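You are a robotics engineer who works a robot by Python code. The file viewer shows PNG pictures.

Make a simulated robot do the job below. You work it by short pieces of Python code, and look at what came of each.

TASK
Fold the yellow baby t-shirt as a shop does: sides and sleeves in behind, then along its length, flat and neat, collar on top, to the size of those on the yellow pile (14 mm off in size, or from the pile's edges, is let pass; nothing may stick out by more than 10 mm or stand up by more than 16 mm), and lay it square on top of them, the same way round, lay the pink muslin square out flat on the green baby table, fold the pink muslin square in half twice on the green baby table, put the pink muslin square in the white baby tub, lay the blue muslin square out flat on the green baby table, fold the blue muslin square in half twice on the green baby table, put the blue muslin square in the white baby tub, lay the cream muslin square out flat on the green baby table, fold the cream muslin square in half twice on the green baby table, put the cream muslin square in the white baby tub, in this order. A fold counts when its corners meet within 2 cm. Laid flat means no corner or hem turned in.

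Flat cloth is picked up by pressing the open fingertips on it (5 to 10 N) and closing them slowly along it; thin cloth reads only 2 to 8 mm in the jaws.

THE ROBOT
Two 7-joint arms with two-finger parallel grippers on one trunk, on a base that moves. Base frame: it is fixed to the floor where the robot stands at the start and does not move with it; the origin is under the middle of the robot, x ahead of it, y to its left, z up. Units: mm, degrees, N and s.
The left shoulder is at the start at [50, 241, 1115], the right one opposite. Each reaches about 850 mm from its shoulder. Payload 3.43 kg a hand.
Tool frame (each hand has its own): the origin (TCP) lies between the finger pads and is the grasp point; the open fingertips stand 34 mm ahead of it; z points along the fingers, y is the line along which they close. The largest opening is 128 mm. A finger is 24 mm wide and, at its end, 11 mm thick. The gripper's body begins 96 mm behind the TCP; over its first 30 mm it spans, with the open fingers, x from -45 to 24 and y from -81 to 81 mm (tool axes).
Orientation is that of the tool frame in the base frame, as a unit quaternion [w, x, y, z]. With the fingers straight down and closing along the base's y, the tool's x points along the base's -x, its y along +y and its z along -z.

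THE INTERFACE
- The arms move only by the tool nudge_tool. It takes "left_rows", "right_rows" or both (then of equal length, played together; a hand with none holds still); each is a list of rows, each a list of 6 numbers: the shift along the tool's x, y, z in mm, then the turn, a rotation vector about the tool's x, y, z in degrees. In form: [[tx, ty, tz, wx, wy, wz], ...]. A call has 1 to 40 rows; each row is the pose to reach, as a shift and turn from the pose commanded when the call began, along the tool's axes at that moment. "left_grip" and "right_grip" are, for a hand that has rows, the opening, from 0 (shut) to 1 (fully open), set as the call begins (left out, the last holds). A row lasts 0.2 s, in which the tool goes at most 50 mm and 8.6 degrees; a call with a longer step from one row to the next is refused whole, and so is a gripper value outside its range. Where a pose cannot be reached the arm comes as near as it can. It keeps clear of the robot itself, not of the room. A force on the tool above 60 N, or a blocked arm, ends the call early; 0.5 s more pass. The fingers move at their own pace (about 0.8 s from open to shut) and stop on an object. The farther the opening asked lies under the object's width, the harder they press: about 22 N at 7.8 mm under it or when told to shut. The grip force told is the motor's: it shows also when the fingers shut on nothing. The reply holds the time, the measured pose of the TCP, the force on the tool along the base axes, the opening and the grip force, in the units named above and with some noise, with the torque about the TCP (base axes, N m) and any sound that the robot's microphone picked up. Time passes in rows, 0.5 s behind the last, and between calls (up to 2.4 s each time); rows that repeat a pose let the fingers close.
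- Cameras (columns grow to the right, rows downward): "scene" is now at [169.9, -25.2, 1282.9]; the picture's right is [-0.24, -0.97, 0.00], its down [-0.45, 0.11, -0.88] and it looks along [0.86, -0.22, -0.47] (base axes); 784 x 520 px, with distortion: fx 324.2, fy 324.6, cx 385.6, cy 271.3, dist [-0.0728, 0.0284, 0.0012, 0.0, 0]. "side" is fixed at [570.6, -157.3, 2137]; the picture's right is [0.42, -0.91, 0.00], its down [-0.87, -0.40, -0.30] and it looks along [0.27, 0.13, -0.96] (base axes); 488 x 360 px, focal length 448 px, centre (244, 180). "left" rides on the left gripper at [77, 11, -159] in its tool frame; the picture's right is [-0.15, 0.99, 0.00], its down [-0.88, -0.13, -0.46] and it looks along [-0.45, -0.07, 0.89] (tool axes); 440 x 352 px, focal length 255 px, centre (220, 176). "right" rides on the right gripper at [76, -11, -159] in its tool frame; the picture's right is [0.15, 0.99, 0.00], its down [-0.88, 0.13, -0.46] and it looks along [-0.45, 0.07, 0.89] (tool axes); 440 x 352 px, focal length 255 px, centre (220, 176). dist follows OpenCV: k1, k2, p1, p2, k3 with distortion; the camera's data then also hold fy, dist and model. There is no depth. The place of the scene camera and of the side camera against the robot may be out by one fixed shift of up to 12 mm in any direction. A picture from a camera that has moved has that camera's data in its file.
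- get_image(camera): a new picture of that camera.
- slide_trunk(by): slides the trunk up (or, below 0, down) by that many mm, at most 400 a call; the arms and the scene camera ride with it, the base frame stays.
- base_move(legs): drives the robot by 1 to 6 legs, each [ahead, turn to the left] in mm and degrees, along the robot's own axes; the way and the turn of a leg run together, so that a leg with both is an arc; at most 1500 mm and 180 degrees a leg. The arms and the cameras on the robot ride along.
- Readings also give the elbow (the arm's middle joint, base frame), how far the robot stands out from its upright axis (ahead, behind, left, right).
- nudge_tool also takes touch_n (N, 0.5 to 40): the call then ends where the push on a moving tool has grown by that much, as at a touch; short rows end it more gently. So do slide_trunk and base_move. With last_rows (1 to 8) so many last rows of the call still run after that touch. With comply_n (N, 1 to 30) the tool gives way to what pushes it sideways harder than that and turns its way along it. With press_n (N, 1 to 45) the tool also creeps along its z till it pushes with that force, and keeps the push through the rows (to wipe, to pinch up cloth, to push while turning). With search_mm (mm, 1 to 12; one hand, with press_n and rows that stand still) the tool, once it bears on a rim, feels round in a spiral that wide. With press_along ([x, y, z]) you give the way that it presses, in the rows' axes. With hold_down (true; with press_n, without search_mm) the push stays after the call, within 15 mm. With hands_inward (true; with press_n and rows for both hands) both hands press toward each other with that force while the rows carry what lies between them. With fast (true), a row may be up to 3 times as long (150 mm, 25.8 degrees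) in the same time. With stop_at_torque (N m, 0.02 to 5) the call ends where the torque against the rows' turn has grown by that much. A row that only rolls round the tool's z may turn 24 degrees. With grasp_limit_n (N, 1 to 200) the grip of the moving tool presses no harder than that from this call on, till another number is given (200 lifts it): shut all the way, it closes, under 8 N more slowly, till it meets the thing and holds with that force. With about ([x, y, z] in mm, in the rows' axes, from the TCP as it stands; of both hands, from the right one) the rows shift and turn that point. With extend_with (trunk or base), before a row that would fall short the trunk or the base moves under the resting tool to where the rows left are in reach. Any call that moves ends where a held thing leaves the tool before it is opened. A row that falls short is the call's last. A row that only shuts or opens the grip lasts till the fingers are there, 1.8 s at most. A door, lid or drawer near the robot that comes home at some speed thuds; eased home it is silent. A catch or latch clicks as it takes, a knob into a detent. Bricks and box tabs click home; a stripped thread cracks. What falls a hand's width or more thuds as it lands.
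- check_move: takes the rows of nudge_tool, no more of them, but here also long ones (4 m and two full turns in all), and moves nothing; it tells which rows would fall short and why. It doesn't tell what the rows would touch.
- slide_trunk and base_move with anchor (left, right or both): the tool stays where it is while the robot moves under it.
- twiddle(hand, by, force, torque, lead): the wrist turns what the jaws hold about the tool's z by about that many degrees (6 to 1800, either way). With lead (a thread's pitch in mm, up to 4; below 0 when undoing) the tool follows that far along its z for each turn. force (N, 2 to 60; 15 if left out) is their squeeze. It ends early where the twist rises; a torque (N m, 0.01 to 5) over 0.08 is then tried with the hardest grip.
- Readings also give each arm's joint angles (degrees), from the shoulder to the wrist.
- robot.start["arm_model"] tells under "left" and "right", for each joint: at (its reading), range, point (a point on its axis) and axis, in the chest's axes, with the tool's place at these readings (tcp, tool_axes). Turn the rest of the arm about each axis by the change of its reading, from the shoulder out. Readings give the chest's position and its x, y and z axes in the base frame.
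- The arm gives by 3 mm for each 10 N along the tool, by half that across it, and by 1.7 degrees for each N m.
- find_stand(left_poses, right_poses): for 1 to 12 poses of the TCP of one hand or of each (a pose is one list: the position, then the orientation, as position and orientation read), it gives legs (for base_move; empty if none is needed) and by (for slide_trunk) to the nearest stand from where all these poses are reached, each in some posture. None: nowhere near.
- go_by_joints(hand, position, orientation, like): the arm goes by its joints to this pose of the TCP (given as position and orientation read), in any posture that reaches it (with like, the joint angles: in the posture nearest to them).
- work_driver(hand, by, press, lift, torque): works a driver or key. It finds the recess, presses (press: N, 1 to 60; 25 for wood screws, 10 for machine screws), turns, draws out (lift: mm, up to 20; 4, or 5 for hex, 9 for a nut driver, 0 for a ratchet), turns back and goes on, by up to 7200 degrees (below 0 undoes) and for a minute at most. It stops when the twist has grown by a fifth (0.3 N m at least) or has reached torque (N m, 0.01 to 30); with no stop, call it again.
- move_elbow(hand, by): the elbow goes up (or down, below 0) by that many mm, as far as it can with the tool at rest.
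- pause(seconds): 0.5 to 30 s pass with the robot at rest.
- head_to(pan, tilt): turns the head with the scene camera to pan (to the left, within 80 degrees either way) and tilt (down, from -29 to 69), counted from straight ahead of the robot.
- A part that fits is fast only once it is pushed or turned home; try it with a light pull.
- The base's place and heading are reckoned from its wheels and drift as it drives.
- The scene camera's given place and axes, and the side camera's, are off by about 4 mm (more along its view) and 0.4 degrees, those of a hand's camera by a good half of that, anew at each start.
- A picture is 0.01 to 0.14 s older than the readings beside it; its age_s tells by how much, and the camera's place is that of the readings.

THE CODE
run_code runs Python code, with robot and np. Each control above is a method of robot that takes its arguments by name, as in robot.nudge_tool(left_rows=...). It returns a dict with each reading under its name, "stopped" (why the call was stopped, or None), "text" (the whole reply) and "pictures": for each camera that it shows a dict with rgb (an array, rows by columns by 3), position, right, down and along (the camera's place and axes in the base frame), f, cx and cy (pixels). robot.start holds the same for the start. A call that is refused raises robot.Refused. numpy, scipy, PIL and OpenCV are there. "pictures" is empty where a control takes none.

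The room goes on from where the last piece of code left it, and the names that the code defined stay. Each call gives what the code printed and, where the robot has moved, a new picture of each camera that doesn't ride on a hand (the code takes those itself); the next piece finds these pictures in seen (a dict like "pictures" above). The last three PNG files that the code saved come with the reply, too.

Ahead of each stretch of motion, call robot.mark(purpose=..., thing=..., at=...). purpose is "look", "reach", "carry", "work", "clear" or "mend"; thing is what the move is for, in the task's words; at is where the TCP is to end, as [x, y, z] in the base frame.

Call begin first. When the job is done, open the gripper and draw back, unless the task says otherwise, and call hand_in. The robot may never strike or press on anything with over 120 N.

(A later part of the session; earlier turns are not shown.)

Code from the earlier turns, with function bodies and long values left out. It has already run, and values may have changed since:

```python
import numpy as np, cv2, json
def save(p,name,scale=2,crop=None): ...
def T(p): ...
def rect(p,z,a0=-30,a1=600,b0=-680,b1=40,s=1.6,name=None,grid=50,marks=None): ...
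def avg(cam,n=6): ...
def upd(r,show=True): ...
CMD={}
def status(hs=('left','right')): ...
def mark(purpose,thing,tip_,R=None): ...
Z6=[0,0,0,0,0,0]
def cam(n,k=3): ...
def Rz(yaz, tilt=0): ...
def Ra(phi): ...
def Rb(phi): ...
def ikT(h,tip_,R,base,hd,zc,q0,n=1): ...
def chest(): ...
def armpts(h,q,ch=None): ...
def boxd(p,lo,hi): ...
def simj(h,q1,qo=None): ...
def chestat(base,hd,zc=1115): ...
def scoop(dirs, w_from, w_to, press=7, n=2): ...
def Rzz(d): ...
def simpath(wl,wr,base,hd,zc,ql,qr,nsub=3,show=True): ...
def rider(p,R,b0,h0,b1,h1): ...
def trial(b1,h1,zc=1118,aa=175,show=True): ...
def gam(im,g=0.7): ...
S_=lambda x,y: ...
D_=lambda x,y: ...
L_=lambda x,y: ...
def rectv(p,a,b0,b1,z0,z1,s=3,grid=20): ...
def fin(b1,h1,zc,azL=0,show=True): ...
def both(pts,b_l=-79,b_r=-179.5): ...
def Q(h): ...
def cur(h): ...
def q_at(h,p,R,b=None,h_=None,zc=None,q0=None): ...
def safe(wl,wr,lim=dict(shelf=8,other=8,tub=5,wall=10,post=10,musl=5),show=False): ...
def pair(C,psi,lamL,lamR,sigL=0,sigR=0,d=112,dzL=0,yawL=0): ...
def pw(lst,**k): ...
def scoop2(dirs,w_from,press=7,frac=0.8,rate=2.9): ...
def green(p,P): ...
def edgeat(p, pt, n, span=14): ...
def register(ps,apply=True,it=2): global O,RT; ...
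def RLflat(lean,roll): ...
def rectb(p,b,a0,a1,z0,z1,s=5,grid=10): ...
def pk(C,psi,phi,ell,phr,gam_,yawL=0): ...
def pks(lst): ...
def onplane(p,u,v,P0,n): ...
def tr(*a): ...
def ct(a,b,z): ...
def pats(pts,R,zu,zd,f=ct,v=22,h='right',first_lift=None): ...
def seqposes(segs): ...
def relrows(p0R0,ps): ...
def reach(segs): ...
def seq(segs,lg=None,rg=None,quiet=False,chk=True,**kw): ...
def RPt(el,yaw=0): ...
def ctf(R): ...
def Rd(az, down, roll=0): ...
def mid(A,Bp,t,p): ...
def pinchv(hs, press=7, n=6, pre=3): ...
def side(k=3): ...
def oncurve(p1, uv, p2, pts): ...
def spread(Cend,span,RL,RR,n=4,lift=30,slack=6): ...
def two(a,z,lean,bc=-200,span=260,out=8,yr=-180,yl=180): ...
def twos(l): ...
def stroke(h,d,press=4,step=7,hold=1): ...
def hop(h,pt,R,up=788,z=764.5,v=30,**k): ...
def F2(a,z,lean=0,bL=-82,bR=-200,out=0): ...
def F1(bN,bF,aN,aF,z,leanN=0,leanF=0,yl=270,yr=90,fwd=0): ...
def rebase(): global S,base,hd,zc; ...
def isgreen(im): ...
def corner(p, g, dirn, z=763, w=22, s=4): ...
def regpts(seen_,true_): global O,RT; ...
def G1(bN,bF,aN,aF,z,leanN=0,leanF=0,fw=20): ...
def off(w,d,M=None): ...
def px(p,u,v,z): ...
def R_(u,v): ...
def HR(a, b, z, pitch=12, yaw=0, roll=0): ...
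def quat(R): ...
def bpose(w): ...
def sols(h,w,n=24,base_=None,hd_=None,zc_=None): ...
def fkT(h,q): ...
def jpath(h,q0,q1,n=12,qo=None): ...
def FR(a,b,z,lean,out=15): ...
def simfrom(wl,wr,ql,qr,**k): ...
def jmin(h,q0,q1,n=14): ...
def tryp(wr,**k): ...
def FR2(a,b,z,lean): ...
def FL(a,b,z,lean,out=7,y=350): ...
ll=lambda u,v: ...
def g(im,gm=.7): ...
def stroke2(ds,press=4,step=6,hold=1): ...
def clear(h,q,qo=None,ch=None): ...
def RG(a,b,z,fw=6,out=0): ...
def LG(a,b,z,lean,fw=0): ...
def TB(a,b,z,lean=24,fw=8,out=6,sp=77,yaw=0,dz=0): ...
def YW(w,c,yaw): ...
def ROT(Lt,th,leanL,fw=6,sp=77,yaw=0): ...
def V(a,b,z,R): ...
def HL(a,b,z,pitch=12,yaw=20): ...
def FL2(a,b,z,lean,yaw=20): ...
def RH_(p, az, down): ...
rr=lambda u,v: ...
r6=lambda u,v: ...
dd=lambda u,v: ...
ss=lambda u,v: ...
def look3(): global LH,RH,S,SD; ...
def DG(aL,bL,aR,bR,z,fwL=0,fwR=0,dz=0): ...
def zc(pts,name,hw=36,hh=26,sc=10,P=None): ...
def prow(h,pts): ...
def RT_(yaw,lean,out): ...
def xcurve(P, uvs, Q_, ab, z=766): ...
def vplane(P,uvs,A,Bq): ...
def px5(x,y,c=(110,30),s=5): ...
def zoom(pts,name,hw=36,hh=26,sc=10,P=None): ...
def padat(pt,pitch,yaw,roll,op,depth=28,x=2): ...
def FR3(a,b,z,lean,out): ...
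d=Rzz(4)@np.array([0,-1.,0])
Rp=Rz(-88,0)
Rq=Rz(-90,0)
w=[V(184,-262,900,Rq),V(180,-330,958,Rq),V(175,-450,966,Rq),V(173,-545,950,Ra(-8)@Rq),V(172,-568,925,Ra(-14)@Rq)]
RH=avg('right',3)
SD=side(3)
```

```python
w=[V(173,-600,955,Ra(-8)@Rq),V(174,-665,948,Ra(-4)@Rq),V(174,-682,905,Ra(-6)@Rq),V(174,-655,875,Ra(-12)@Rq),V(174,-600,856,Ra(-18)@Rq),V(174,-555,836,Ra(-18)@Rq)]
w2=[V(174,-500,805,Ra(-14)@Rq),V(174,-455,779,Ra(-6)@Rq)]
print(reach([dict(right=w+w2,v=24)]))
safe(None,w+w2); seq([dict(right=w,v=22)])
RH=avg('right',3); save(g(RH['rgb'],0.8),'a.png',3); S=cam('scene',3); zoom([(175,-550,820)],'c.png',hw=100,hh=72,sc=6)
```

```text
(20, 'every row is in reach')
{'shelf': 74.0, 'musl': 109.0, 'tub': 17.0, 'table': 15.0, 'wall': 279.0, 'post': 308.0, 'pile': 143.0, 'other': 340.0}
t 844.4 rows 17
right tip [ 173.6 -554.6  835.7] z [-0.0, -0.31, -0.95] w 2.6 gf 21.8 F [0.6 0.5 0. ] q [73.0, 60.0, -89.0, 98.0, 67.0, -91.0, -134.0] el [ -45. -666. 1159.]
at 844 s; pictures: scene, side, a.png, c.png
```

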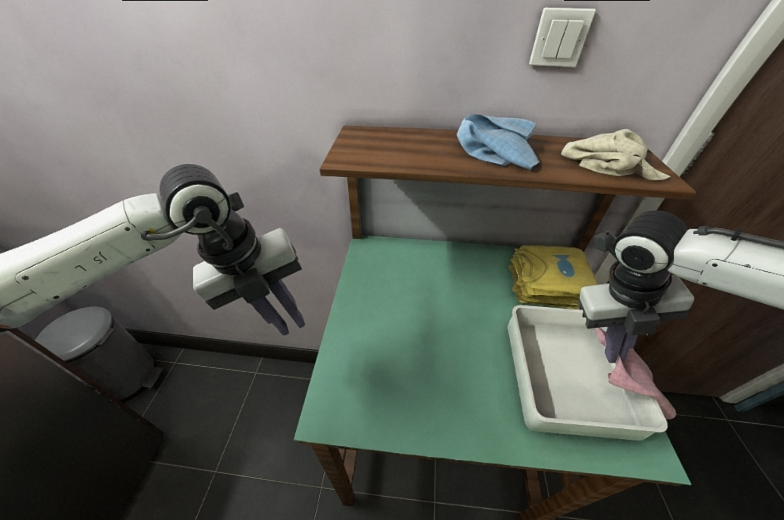

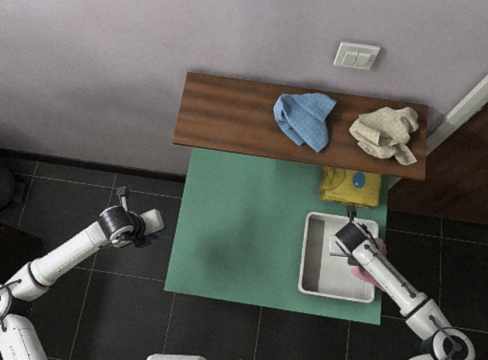

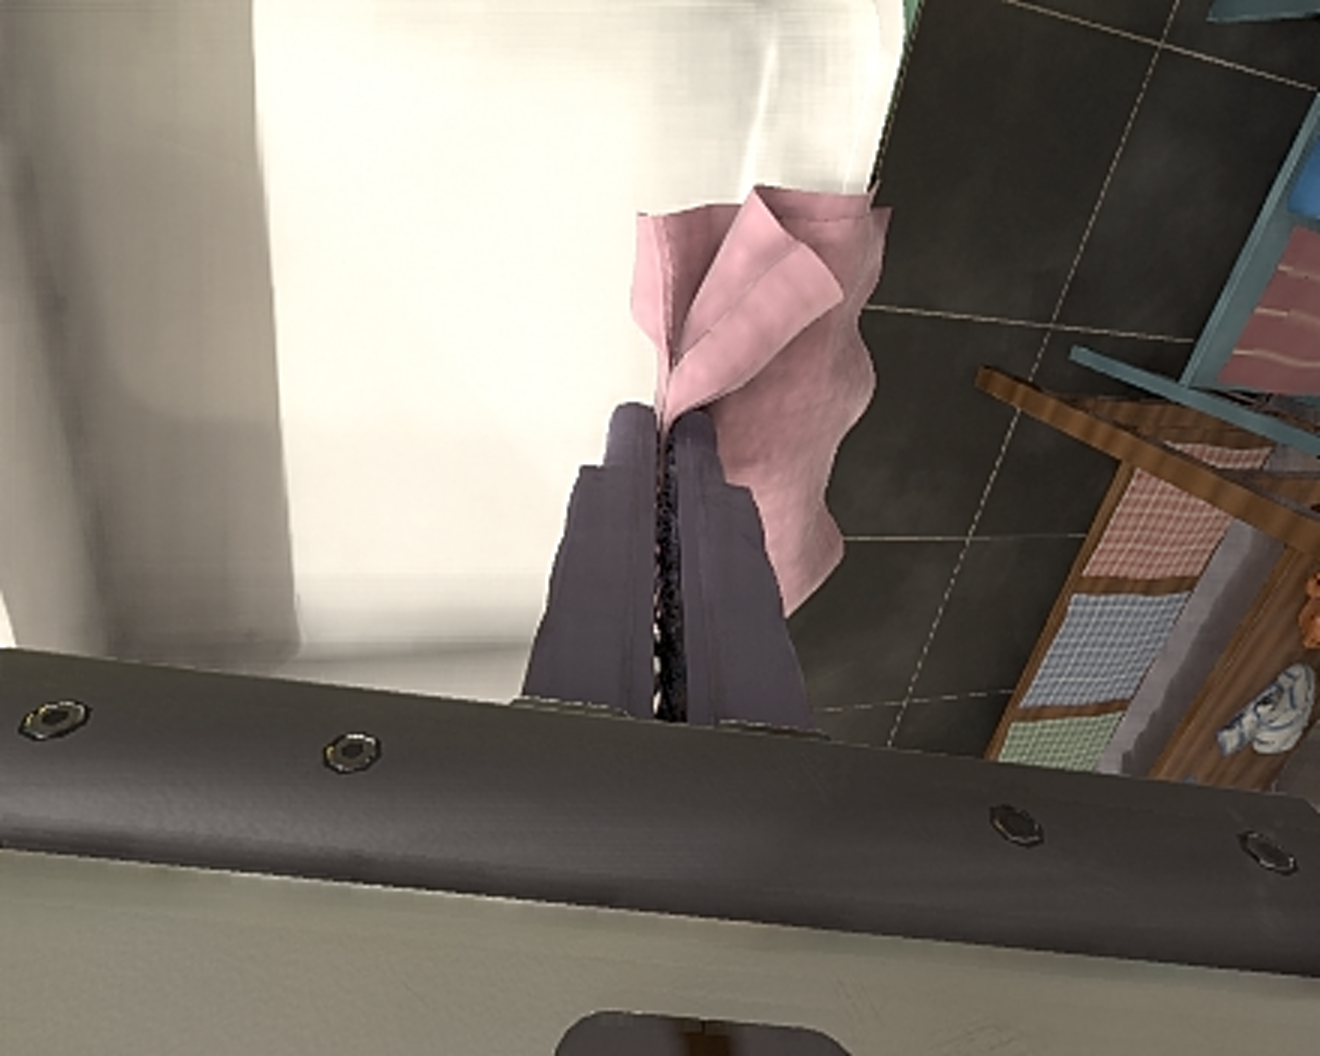

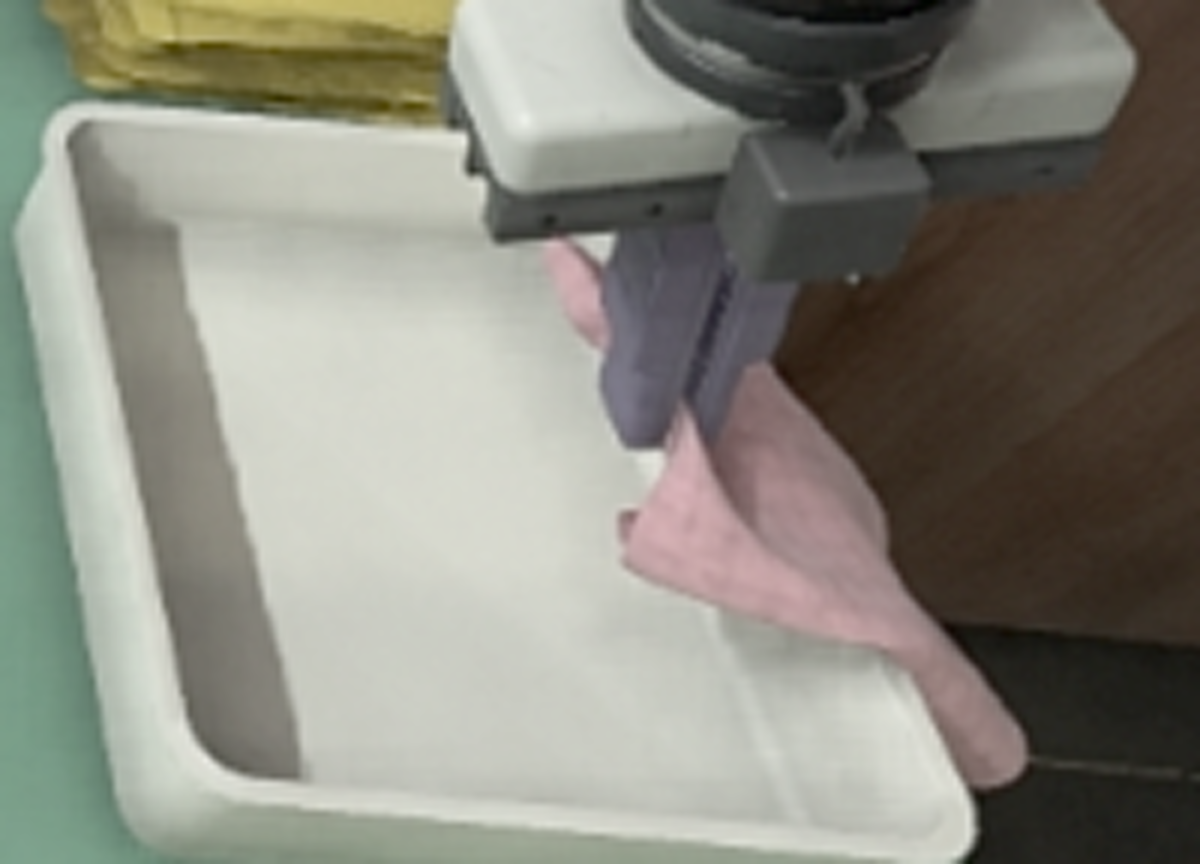

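```python
status()
```

```text
left tip [149.5  10.5 888.7] z [0.11, -0.17, -0.98] w 17.6 gf 0.1 F [ 0.  -0.6  0.9] q [64.0, 42.0, -66.0, 102.0, -106.0, 88.0, 79.0] el [ -89.  269. 1109.]
right tip [ 173.6 -554.6  835.7] z [-0.0, -0.31, -0.95] w 2.6 gf 21.8 F [0.6 0.5 0. ] q [73.0, 60.0, -89.0, 98.0, 67.0, -91.0, -134.0] el [ -45. -666. 1159.]
at 844 s; pictures: none, as the robot has not moved
```

```python
w2=[V(174,-500,805,Ra(-14)@Rq),V(174,-455,779,Ra(-6)@Rq)]
safe(None,w2)
mark('carry','pink muslin square',w2[-1][0],w2[-1][1])
seq([dict(right=w2,v=16)])
look3()
save(S,'a.png',2); save(SD,'b.png',2); save(RH,'c.png',2)
```

```text
{'shelf': 74.0, 'musl': 109.0, 'tub': 17.0, 'table': 15.0, 'wall': 279.0, 'post': 308.0, 'pile': 143.0, 'other': 339.0}
t 846.7 rows 9
right tip [ 174.  -454.9  779.4] z [-0.0, -0.1, -1.0] w 2.6 gf 22.2 F [-0.5 -0.3 -0.9] q [67.0, 52.0, -88.0, 94.0, 71.0, -80.0, -129.0] el [ -25. -638. 1130.]
at 847 s; pictures: scene, side, a.png, b.png, c.png
```

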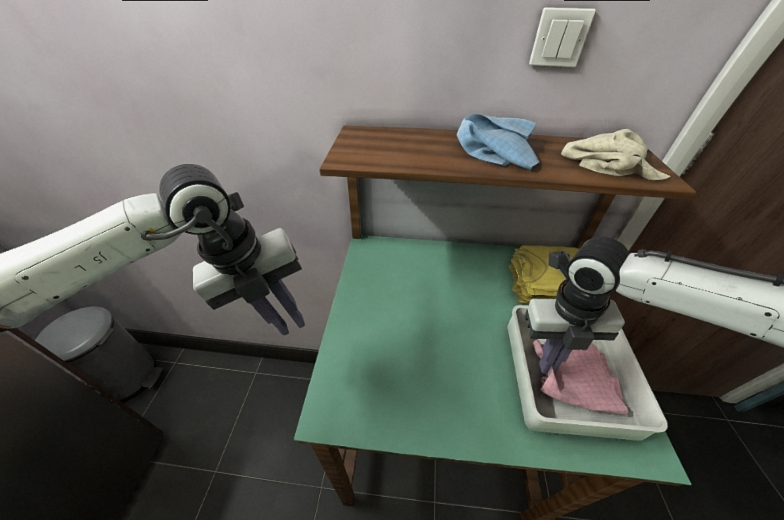

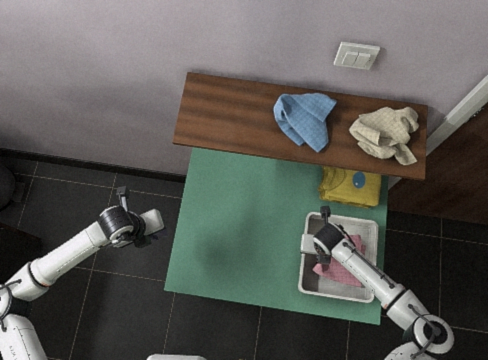

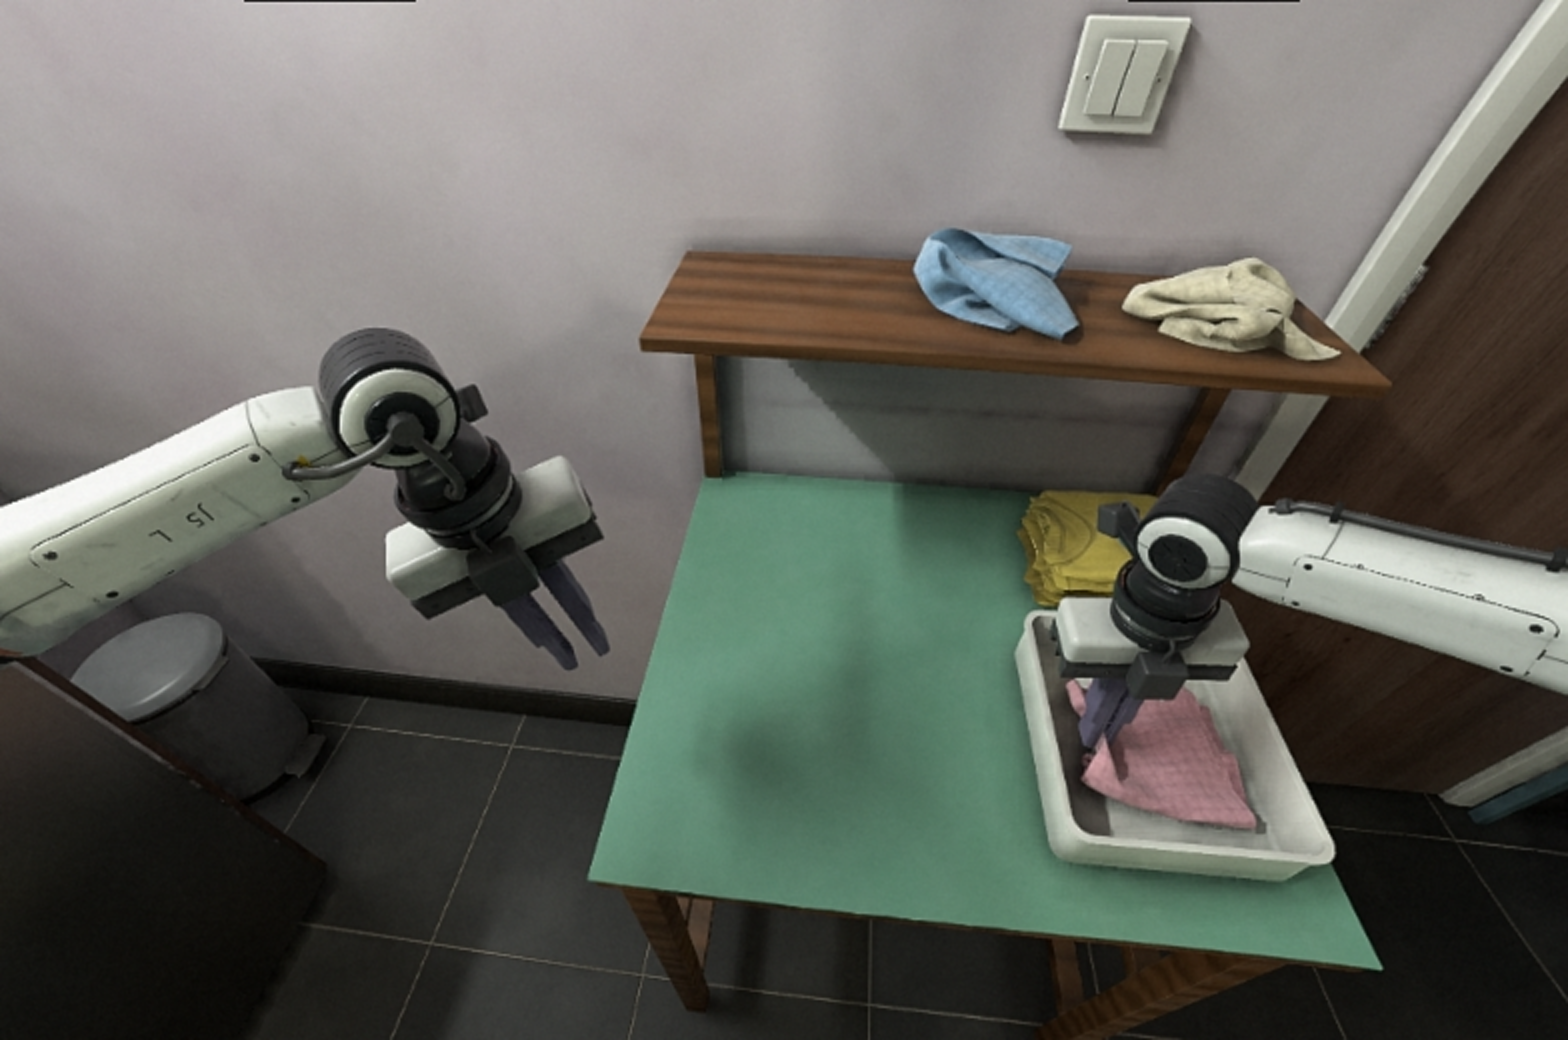

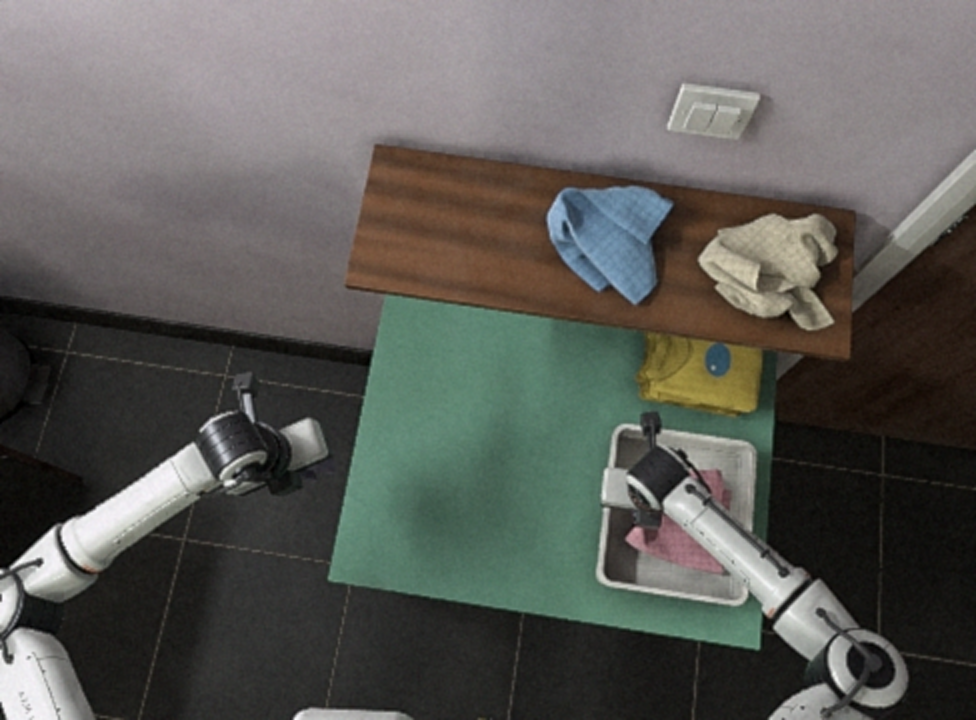

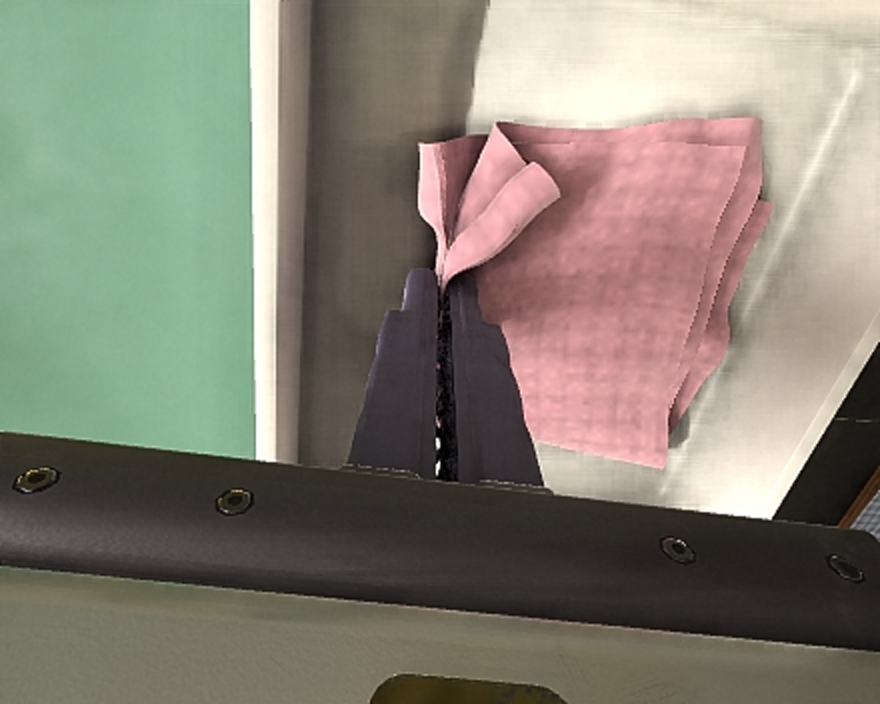

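```python
w3=[V(174,-455,779,Ra(-6)@Rq),V(176,-446,778,Ra(-3)@Rq),V(178,-438,780,Ra(0)@Rq)]
print(reach([dict(right=w3,v=8)]))
safe(None,w3,show=True)
```

```text
(4, 'every row is in reach')
0 0.0 e 0.0 0.0 [ 77  45 -83 102 -98  78  81] [  71   52  -93   95   73  -77 -128] [83, 124, 17, 15, 279, 308, 143, 340]
0 1.0 e 0.0 0.0 [ 84  45 -92 102 -94  73  81] [  71   52  -93   95   72  -78 -128] [83, 125, 17, 15, 279, 308, 143, 339]
1 1.0 e 0.0 0.0 [ 84  45 -92 102 -94  73  81] [  69   52  -91   94   74  -76 -130] [82, 124, 16, 15, 277, 308, 143, 339]
2 1.0 e 0.0 0.0 [ 84  45 -92 102 -94  73  81] [  68   53  -89   94   76  -75 -131] [80, 121, 8, 18, 275, 308, 144, 339]
{'shelf': 80.0, 'musl': 121.0, 'tub': 8.0, 'table': 15.0, 'wall': 275.0, 'post': 308.0, 'pile': 143.0, 'other': 339.0}
at 847 s; pictures: scene, side
```

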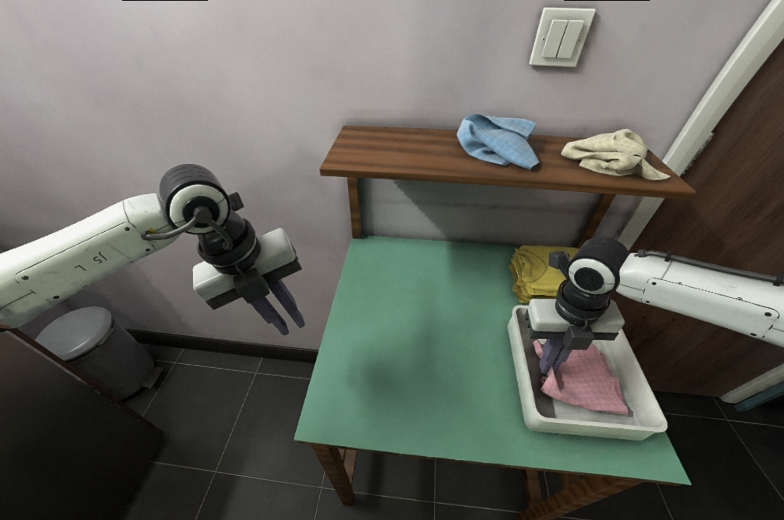

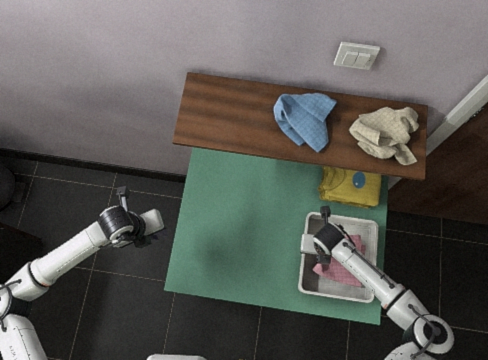

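```python
w3=[V(174,-454,779,Ra(-4)@Rq),V(175,-446,779,Ra(2)@Rq),V(176,-439,784,Ra(6)@Rq),V(176,-438,800,Ra(6)@Rq),V(174,-450,840,Ra(2)@Rq)]
safe(None,w3)
mark('clear','pink muslin square',w3[-1][0],w3[-1][1])
seq([dict(right=w3[:1],v=1,hold=1),dict(right=w3[1:4],v=8),dict(right=w3[4:],v=20)],rg=18)
look3()
save(S,'a.png',5,crop=(490,290,690,450)); save(RH,'c.png',2)
```

```text
{'shelf': 73.0, 'musl': 109.0, 'tub': 8.0, 'table': 15.0, 'wall': 277.0, 'post': 308.0, 'pile': 143.0, 'other': 340.0}
t 850.0 rows 15
right tip [ 174.5 -449.4  840.7] z [-0.0, 0.04, -1.0] w 17.6 gf 0.0 F [-0.7  0.3 -1.1] q [70.0, 58.0, -82.0, 99.0, 80.0, -82.0, -134.0] el [ -43. -662. 1151.]
at 850 s; pictures: scene, side, a.png, c.png
```

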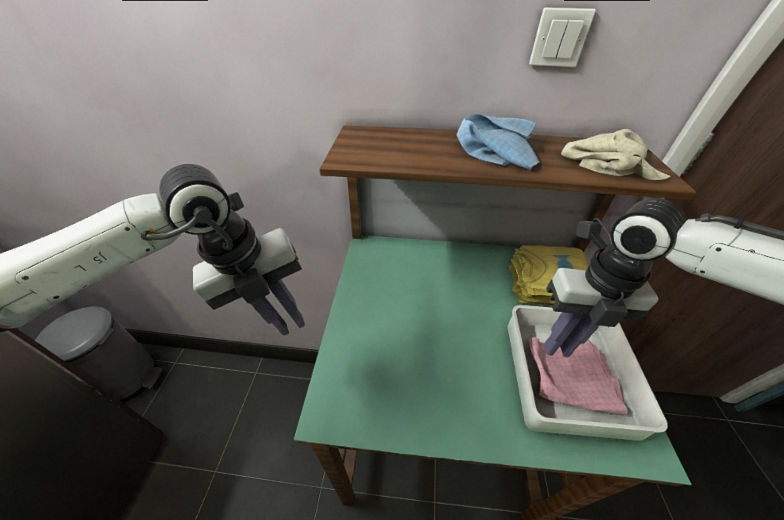

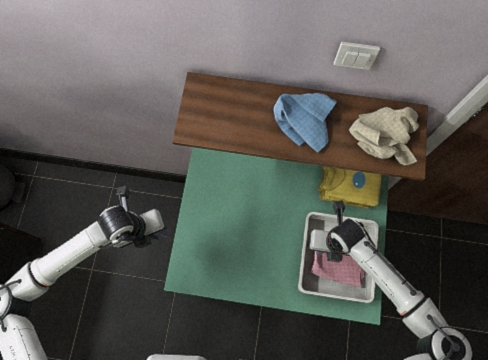

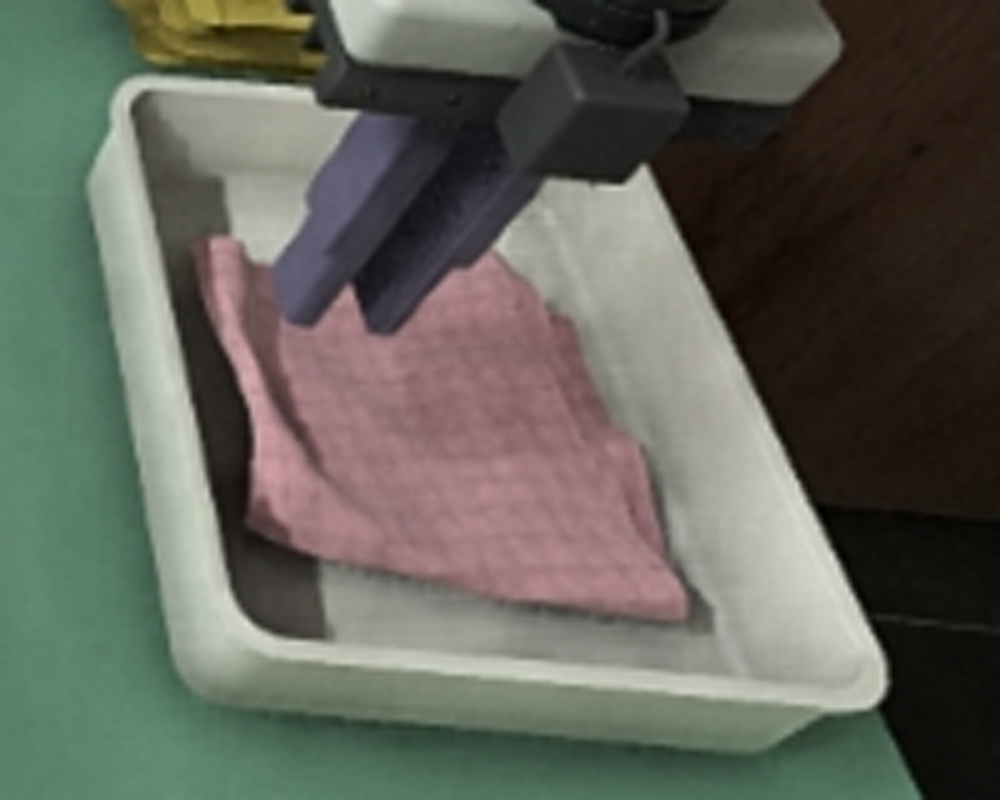

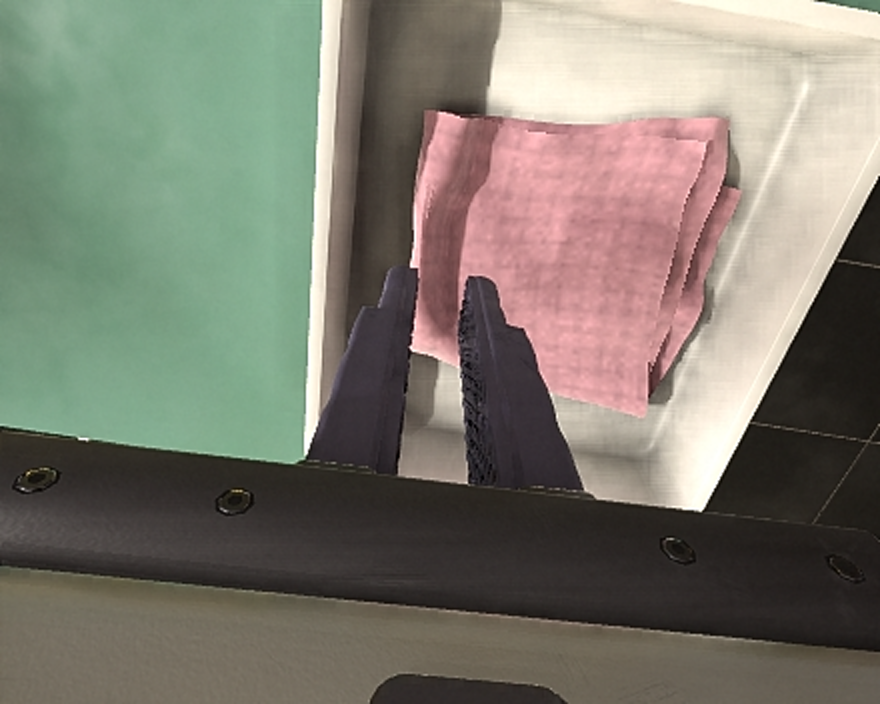

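```python
RH=avg('right',6); S=cam('scene',6)
save(RH,'c.png',6,crop=(190,30,400,230))
rect(RH,770,60,300,-620,-400,4,name='a.png',grid=20)
rect(S,770,60,300,-620,-400,4,name='b.png',grid=20)
```

```text
at 850 s; pictures: c.png, a.png, b.png
```

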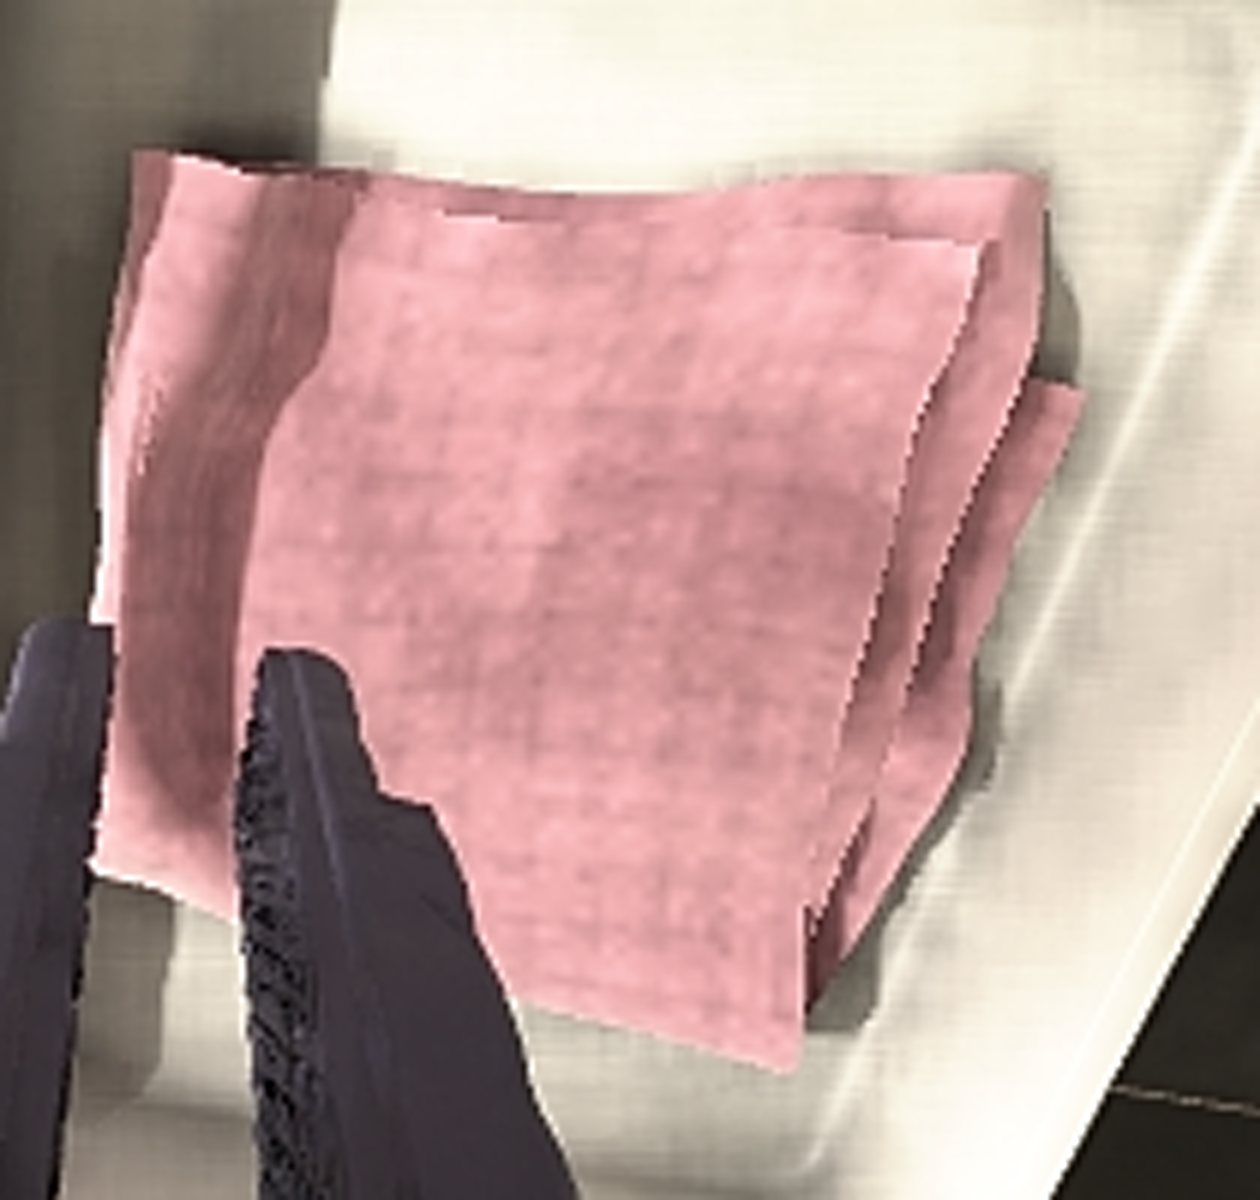

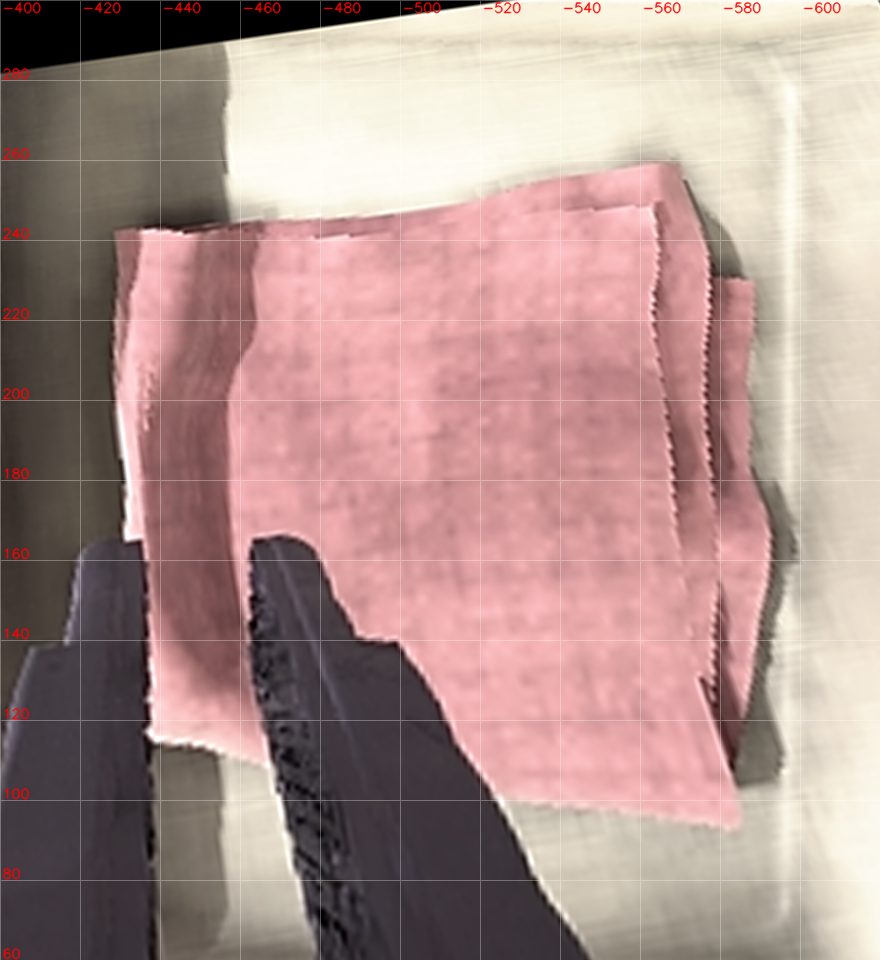

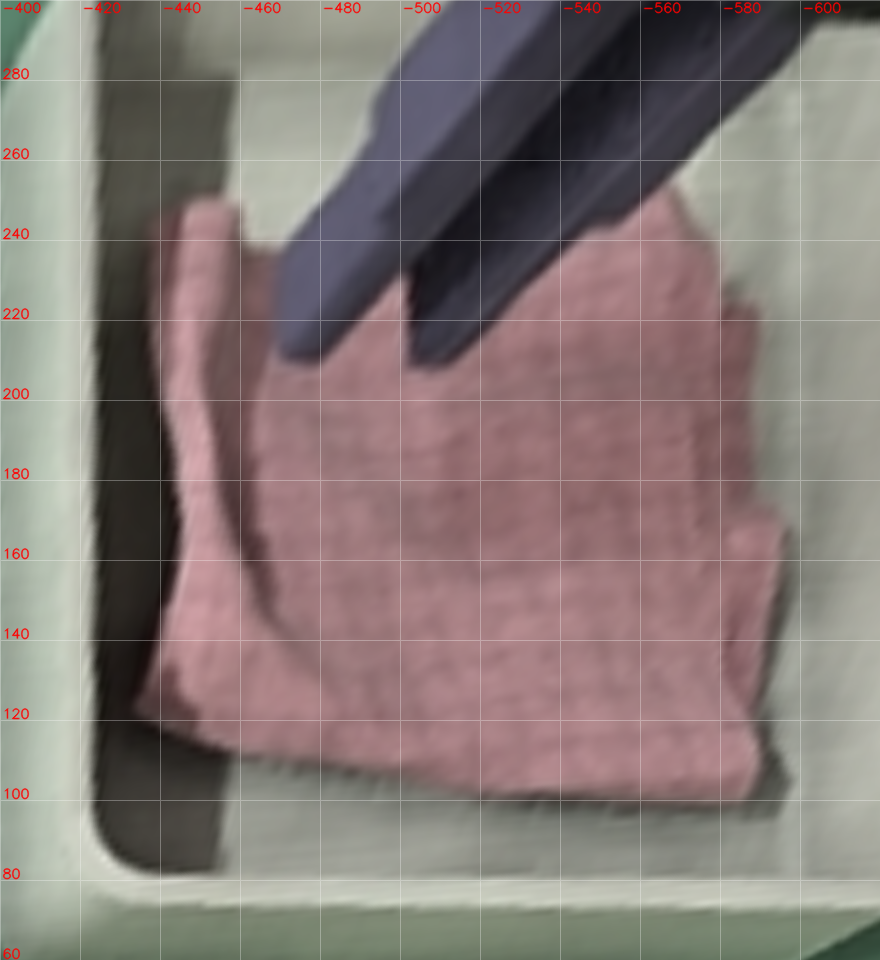

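```python
rect(RH,825,60,300,-660,-480,4,name='a.png',grid=20)
rect(S,825,30,320,-660,-480,3.3,name='b.png',grid=20)
print(T(RH['position']), T(S['position']))
```

```text
[ 252.4 -445.4 1035.5] [-156.4 -175.5 1342.3]
at 850 s; pictures: a.png, b.png
```

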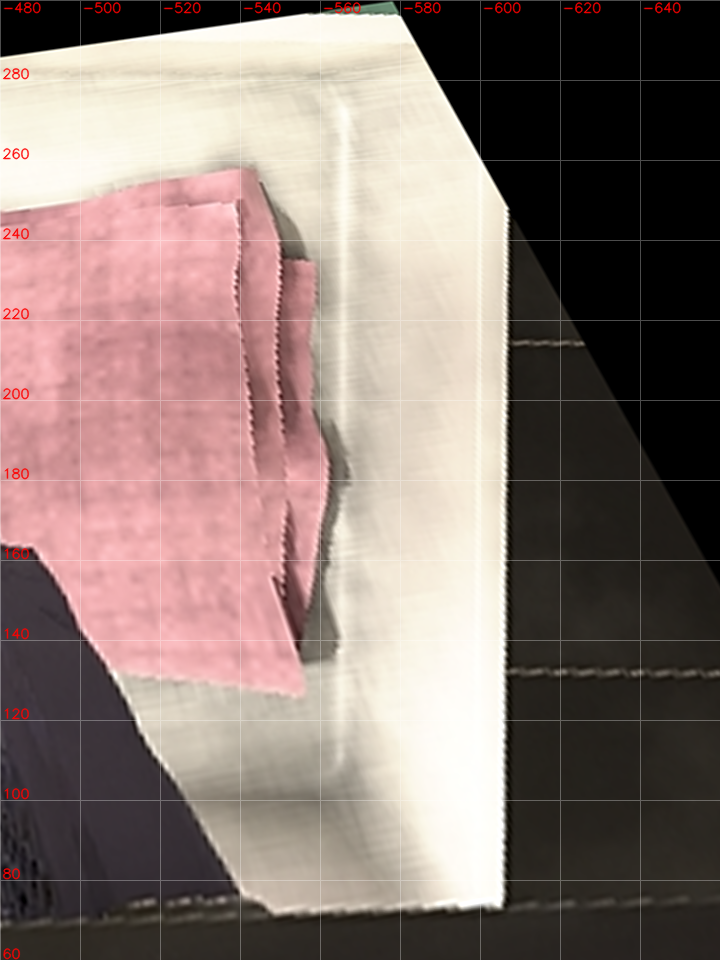

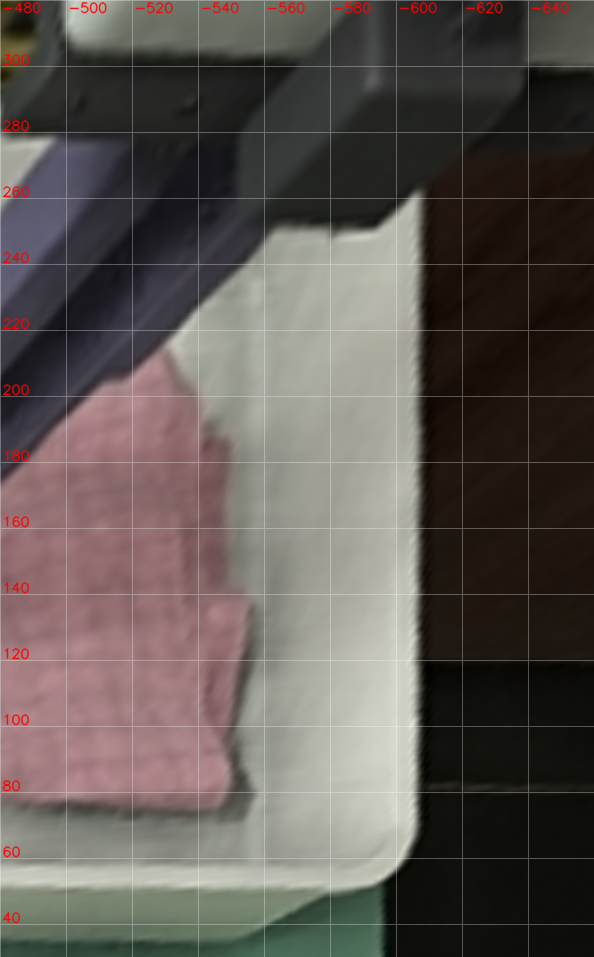

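```python
Rs=Rb(4)@Ra(-3)@Rq
w=[V(225,-520,812,Rs),V(250,-547,785,Rs),V(250,-547,773,Rs)]
print(reach([dict(right=w,v=25)]))
safe(None,w+[V(243,-565,770,Rs)])
mark('mend','pink muslin square',w[-1][0],w[-1][1])
seq([dict(right=w,v=25)],rg=0)
RH=avg('right',3); save(RH,'c.png',3)
```

```text
(8, 'every row is in reach')
{'shelf': 28.0, 'musl': 69.0, 'tub': 8.0, 'table': 6.0, 'wall': 216.0, 'post': 308.0, 'pile': 76.0, 'other': 352.0}
t 852.1 rows 8
right tip [ 250.5 -547.   772.8] z [0.07, -0.05, -1.0] w 0.0 gf 17.6 F [-1.  -0.4  0. ] q [66.0, 54.0, -84.0, 74.0, 76.0, -71.0, -152.0] el [ -32. -646. 1132.]
at 852 s; pictures: scene, side, c.png
```

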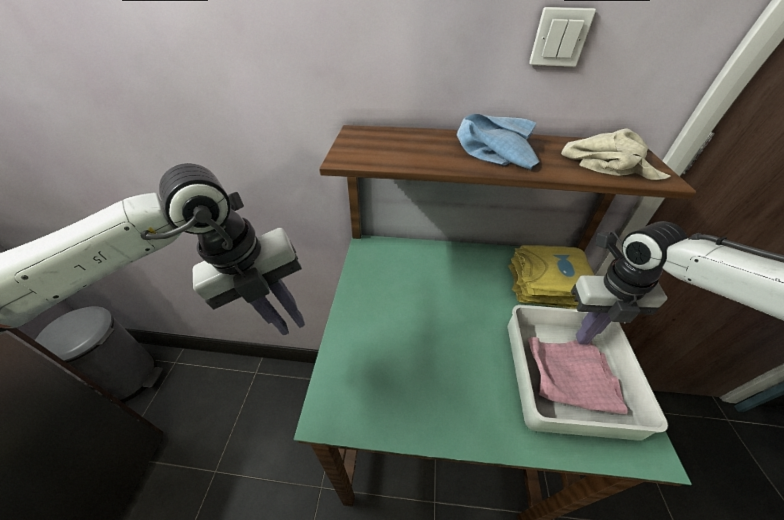

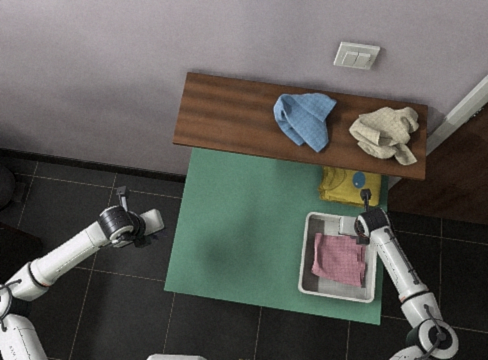

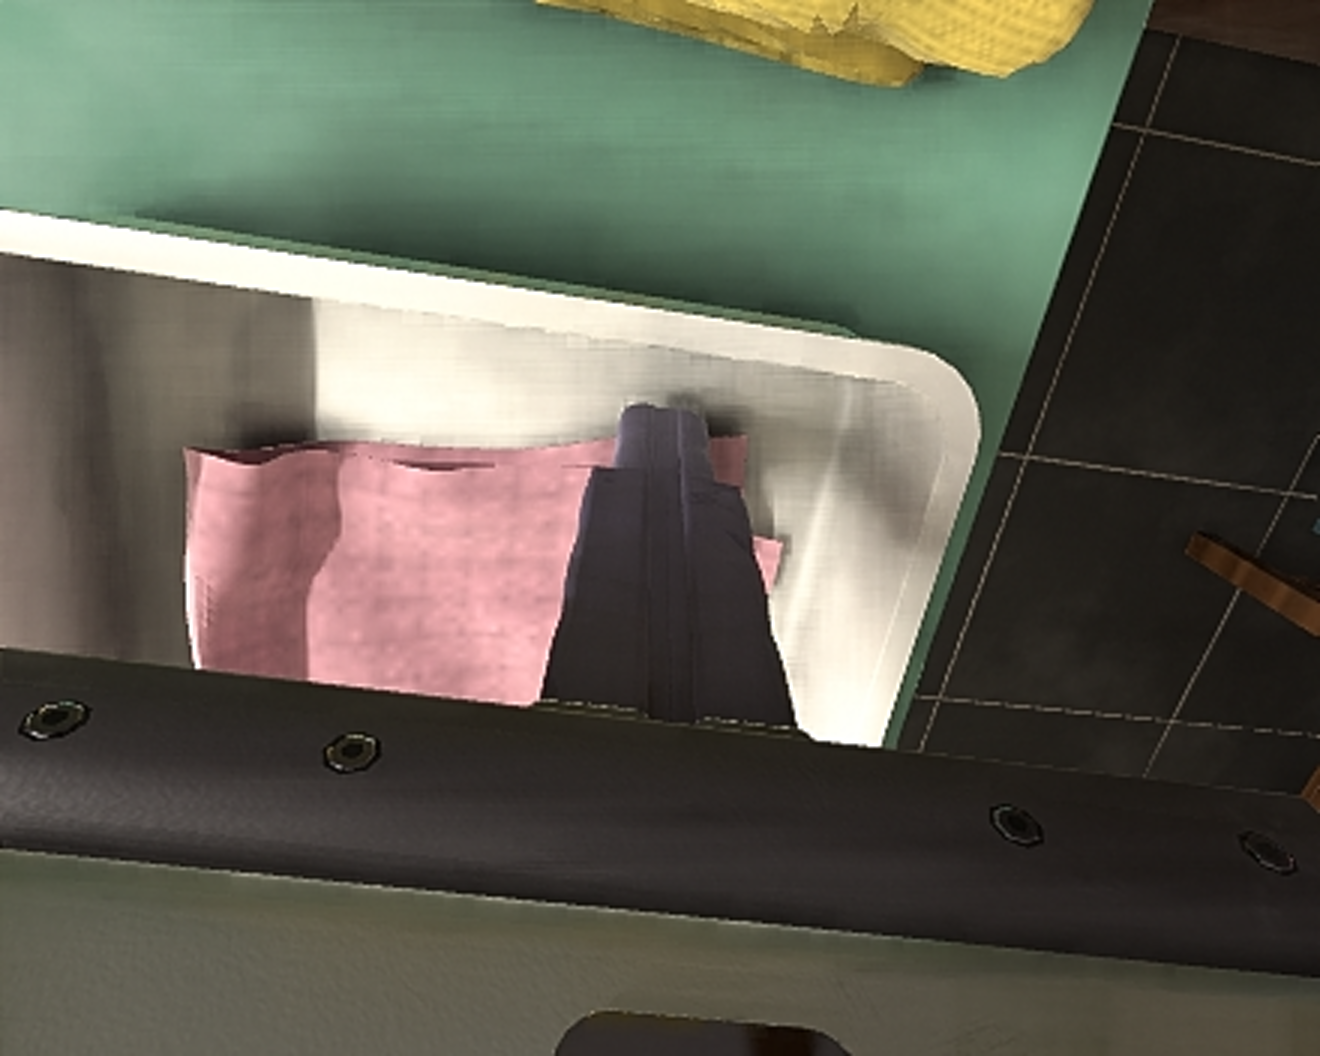

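```python
r=upd(robot.nudge_tool(right_rows=[Z6]*3+prow('right',[(-2.5,-5.5),(-5,-11),(-8,-17),(-8,-17)]),press_n=5)); CMD['right']=None; status(['right'])
RH=avg('right',3); save(RH,'c.png',3)
rect(RH,768,180,300,-620,-400,4,name='a.png',grid=20)
```

```text
right tip [ 244.4 -562.8  767.2] z [0.07, -0.05, -1.0] w 0.0 gf 17.8 F [1.1 0.6 4.7] q [65.0, 56.0, -84.0, 74.0, 76.0, -70.0, -154.0] el [ -41. -654. 1131.]
at 854 s; pictures: scene, side, c.png, a.png
```

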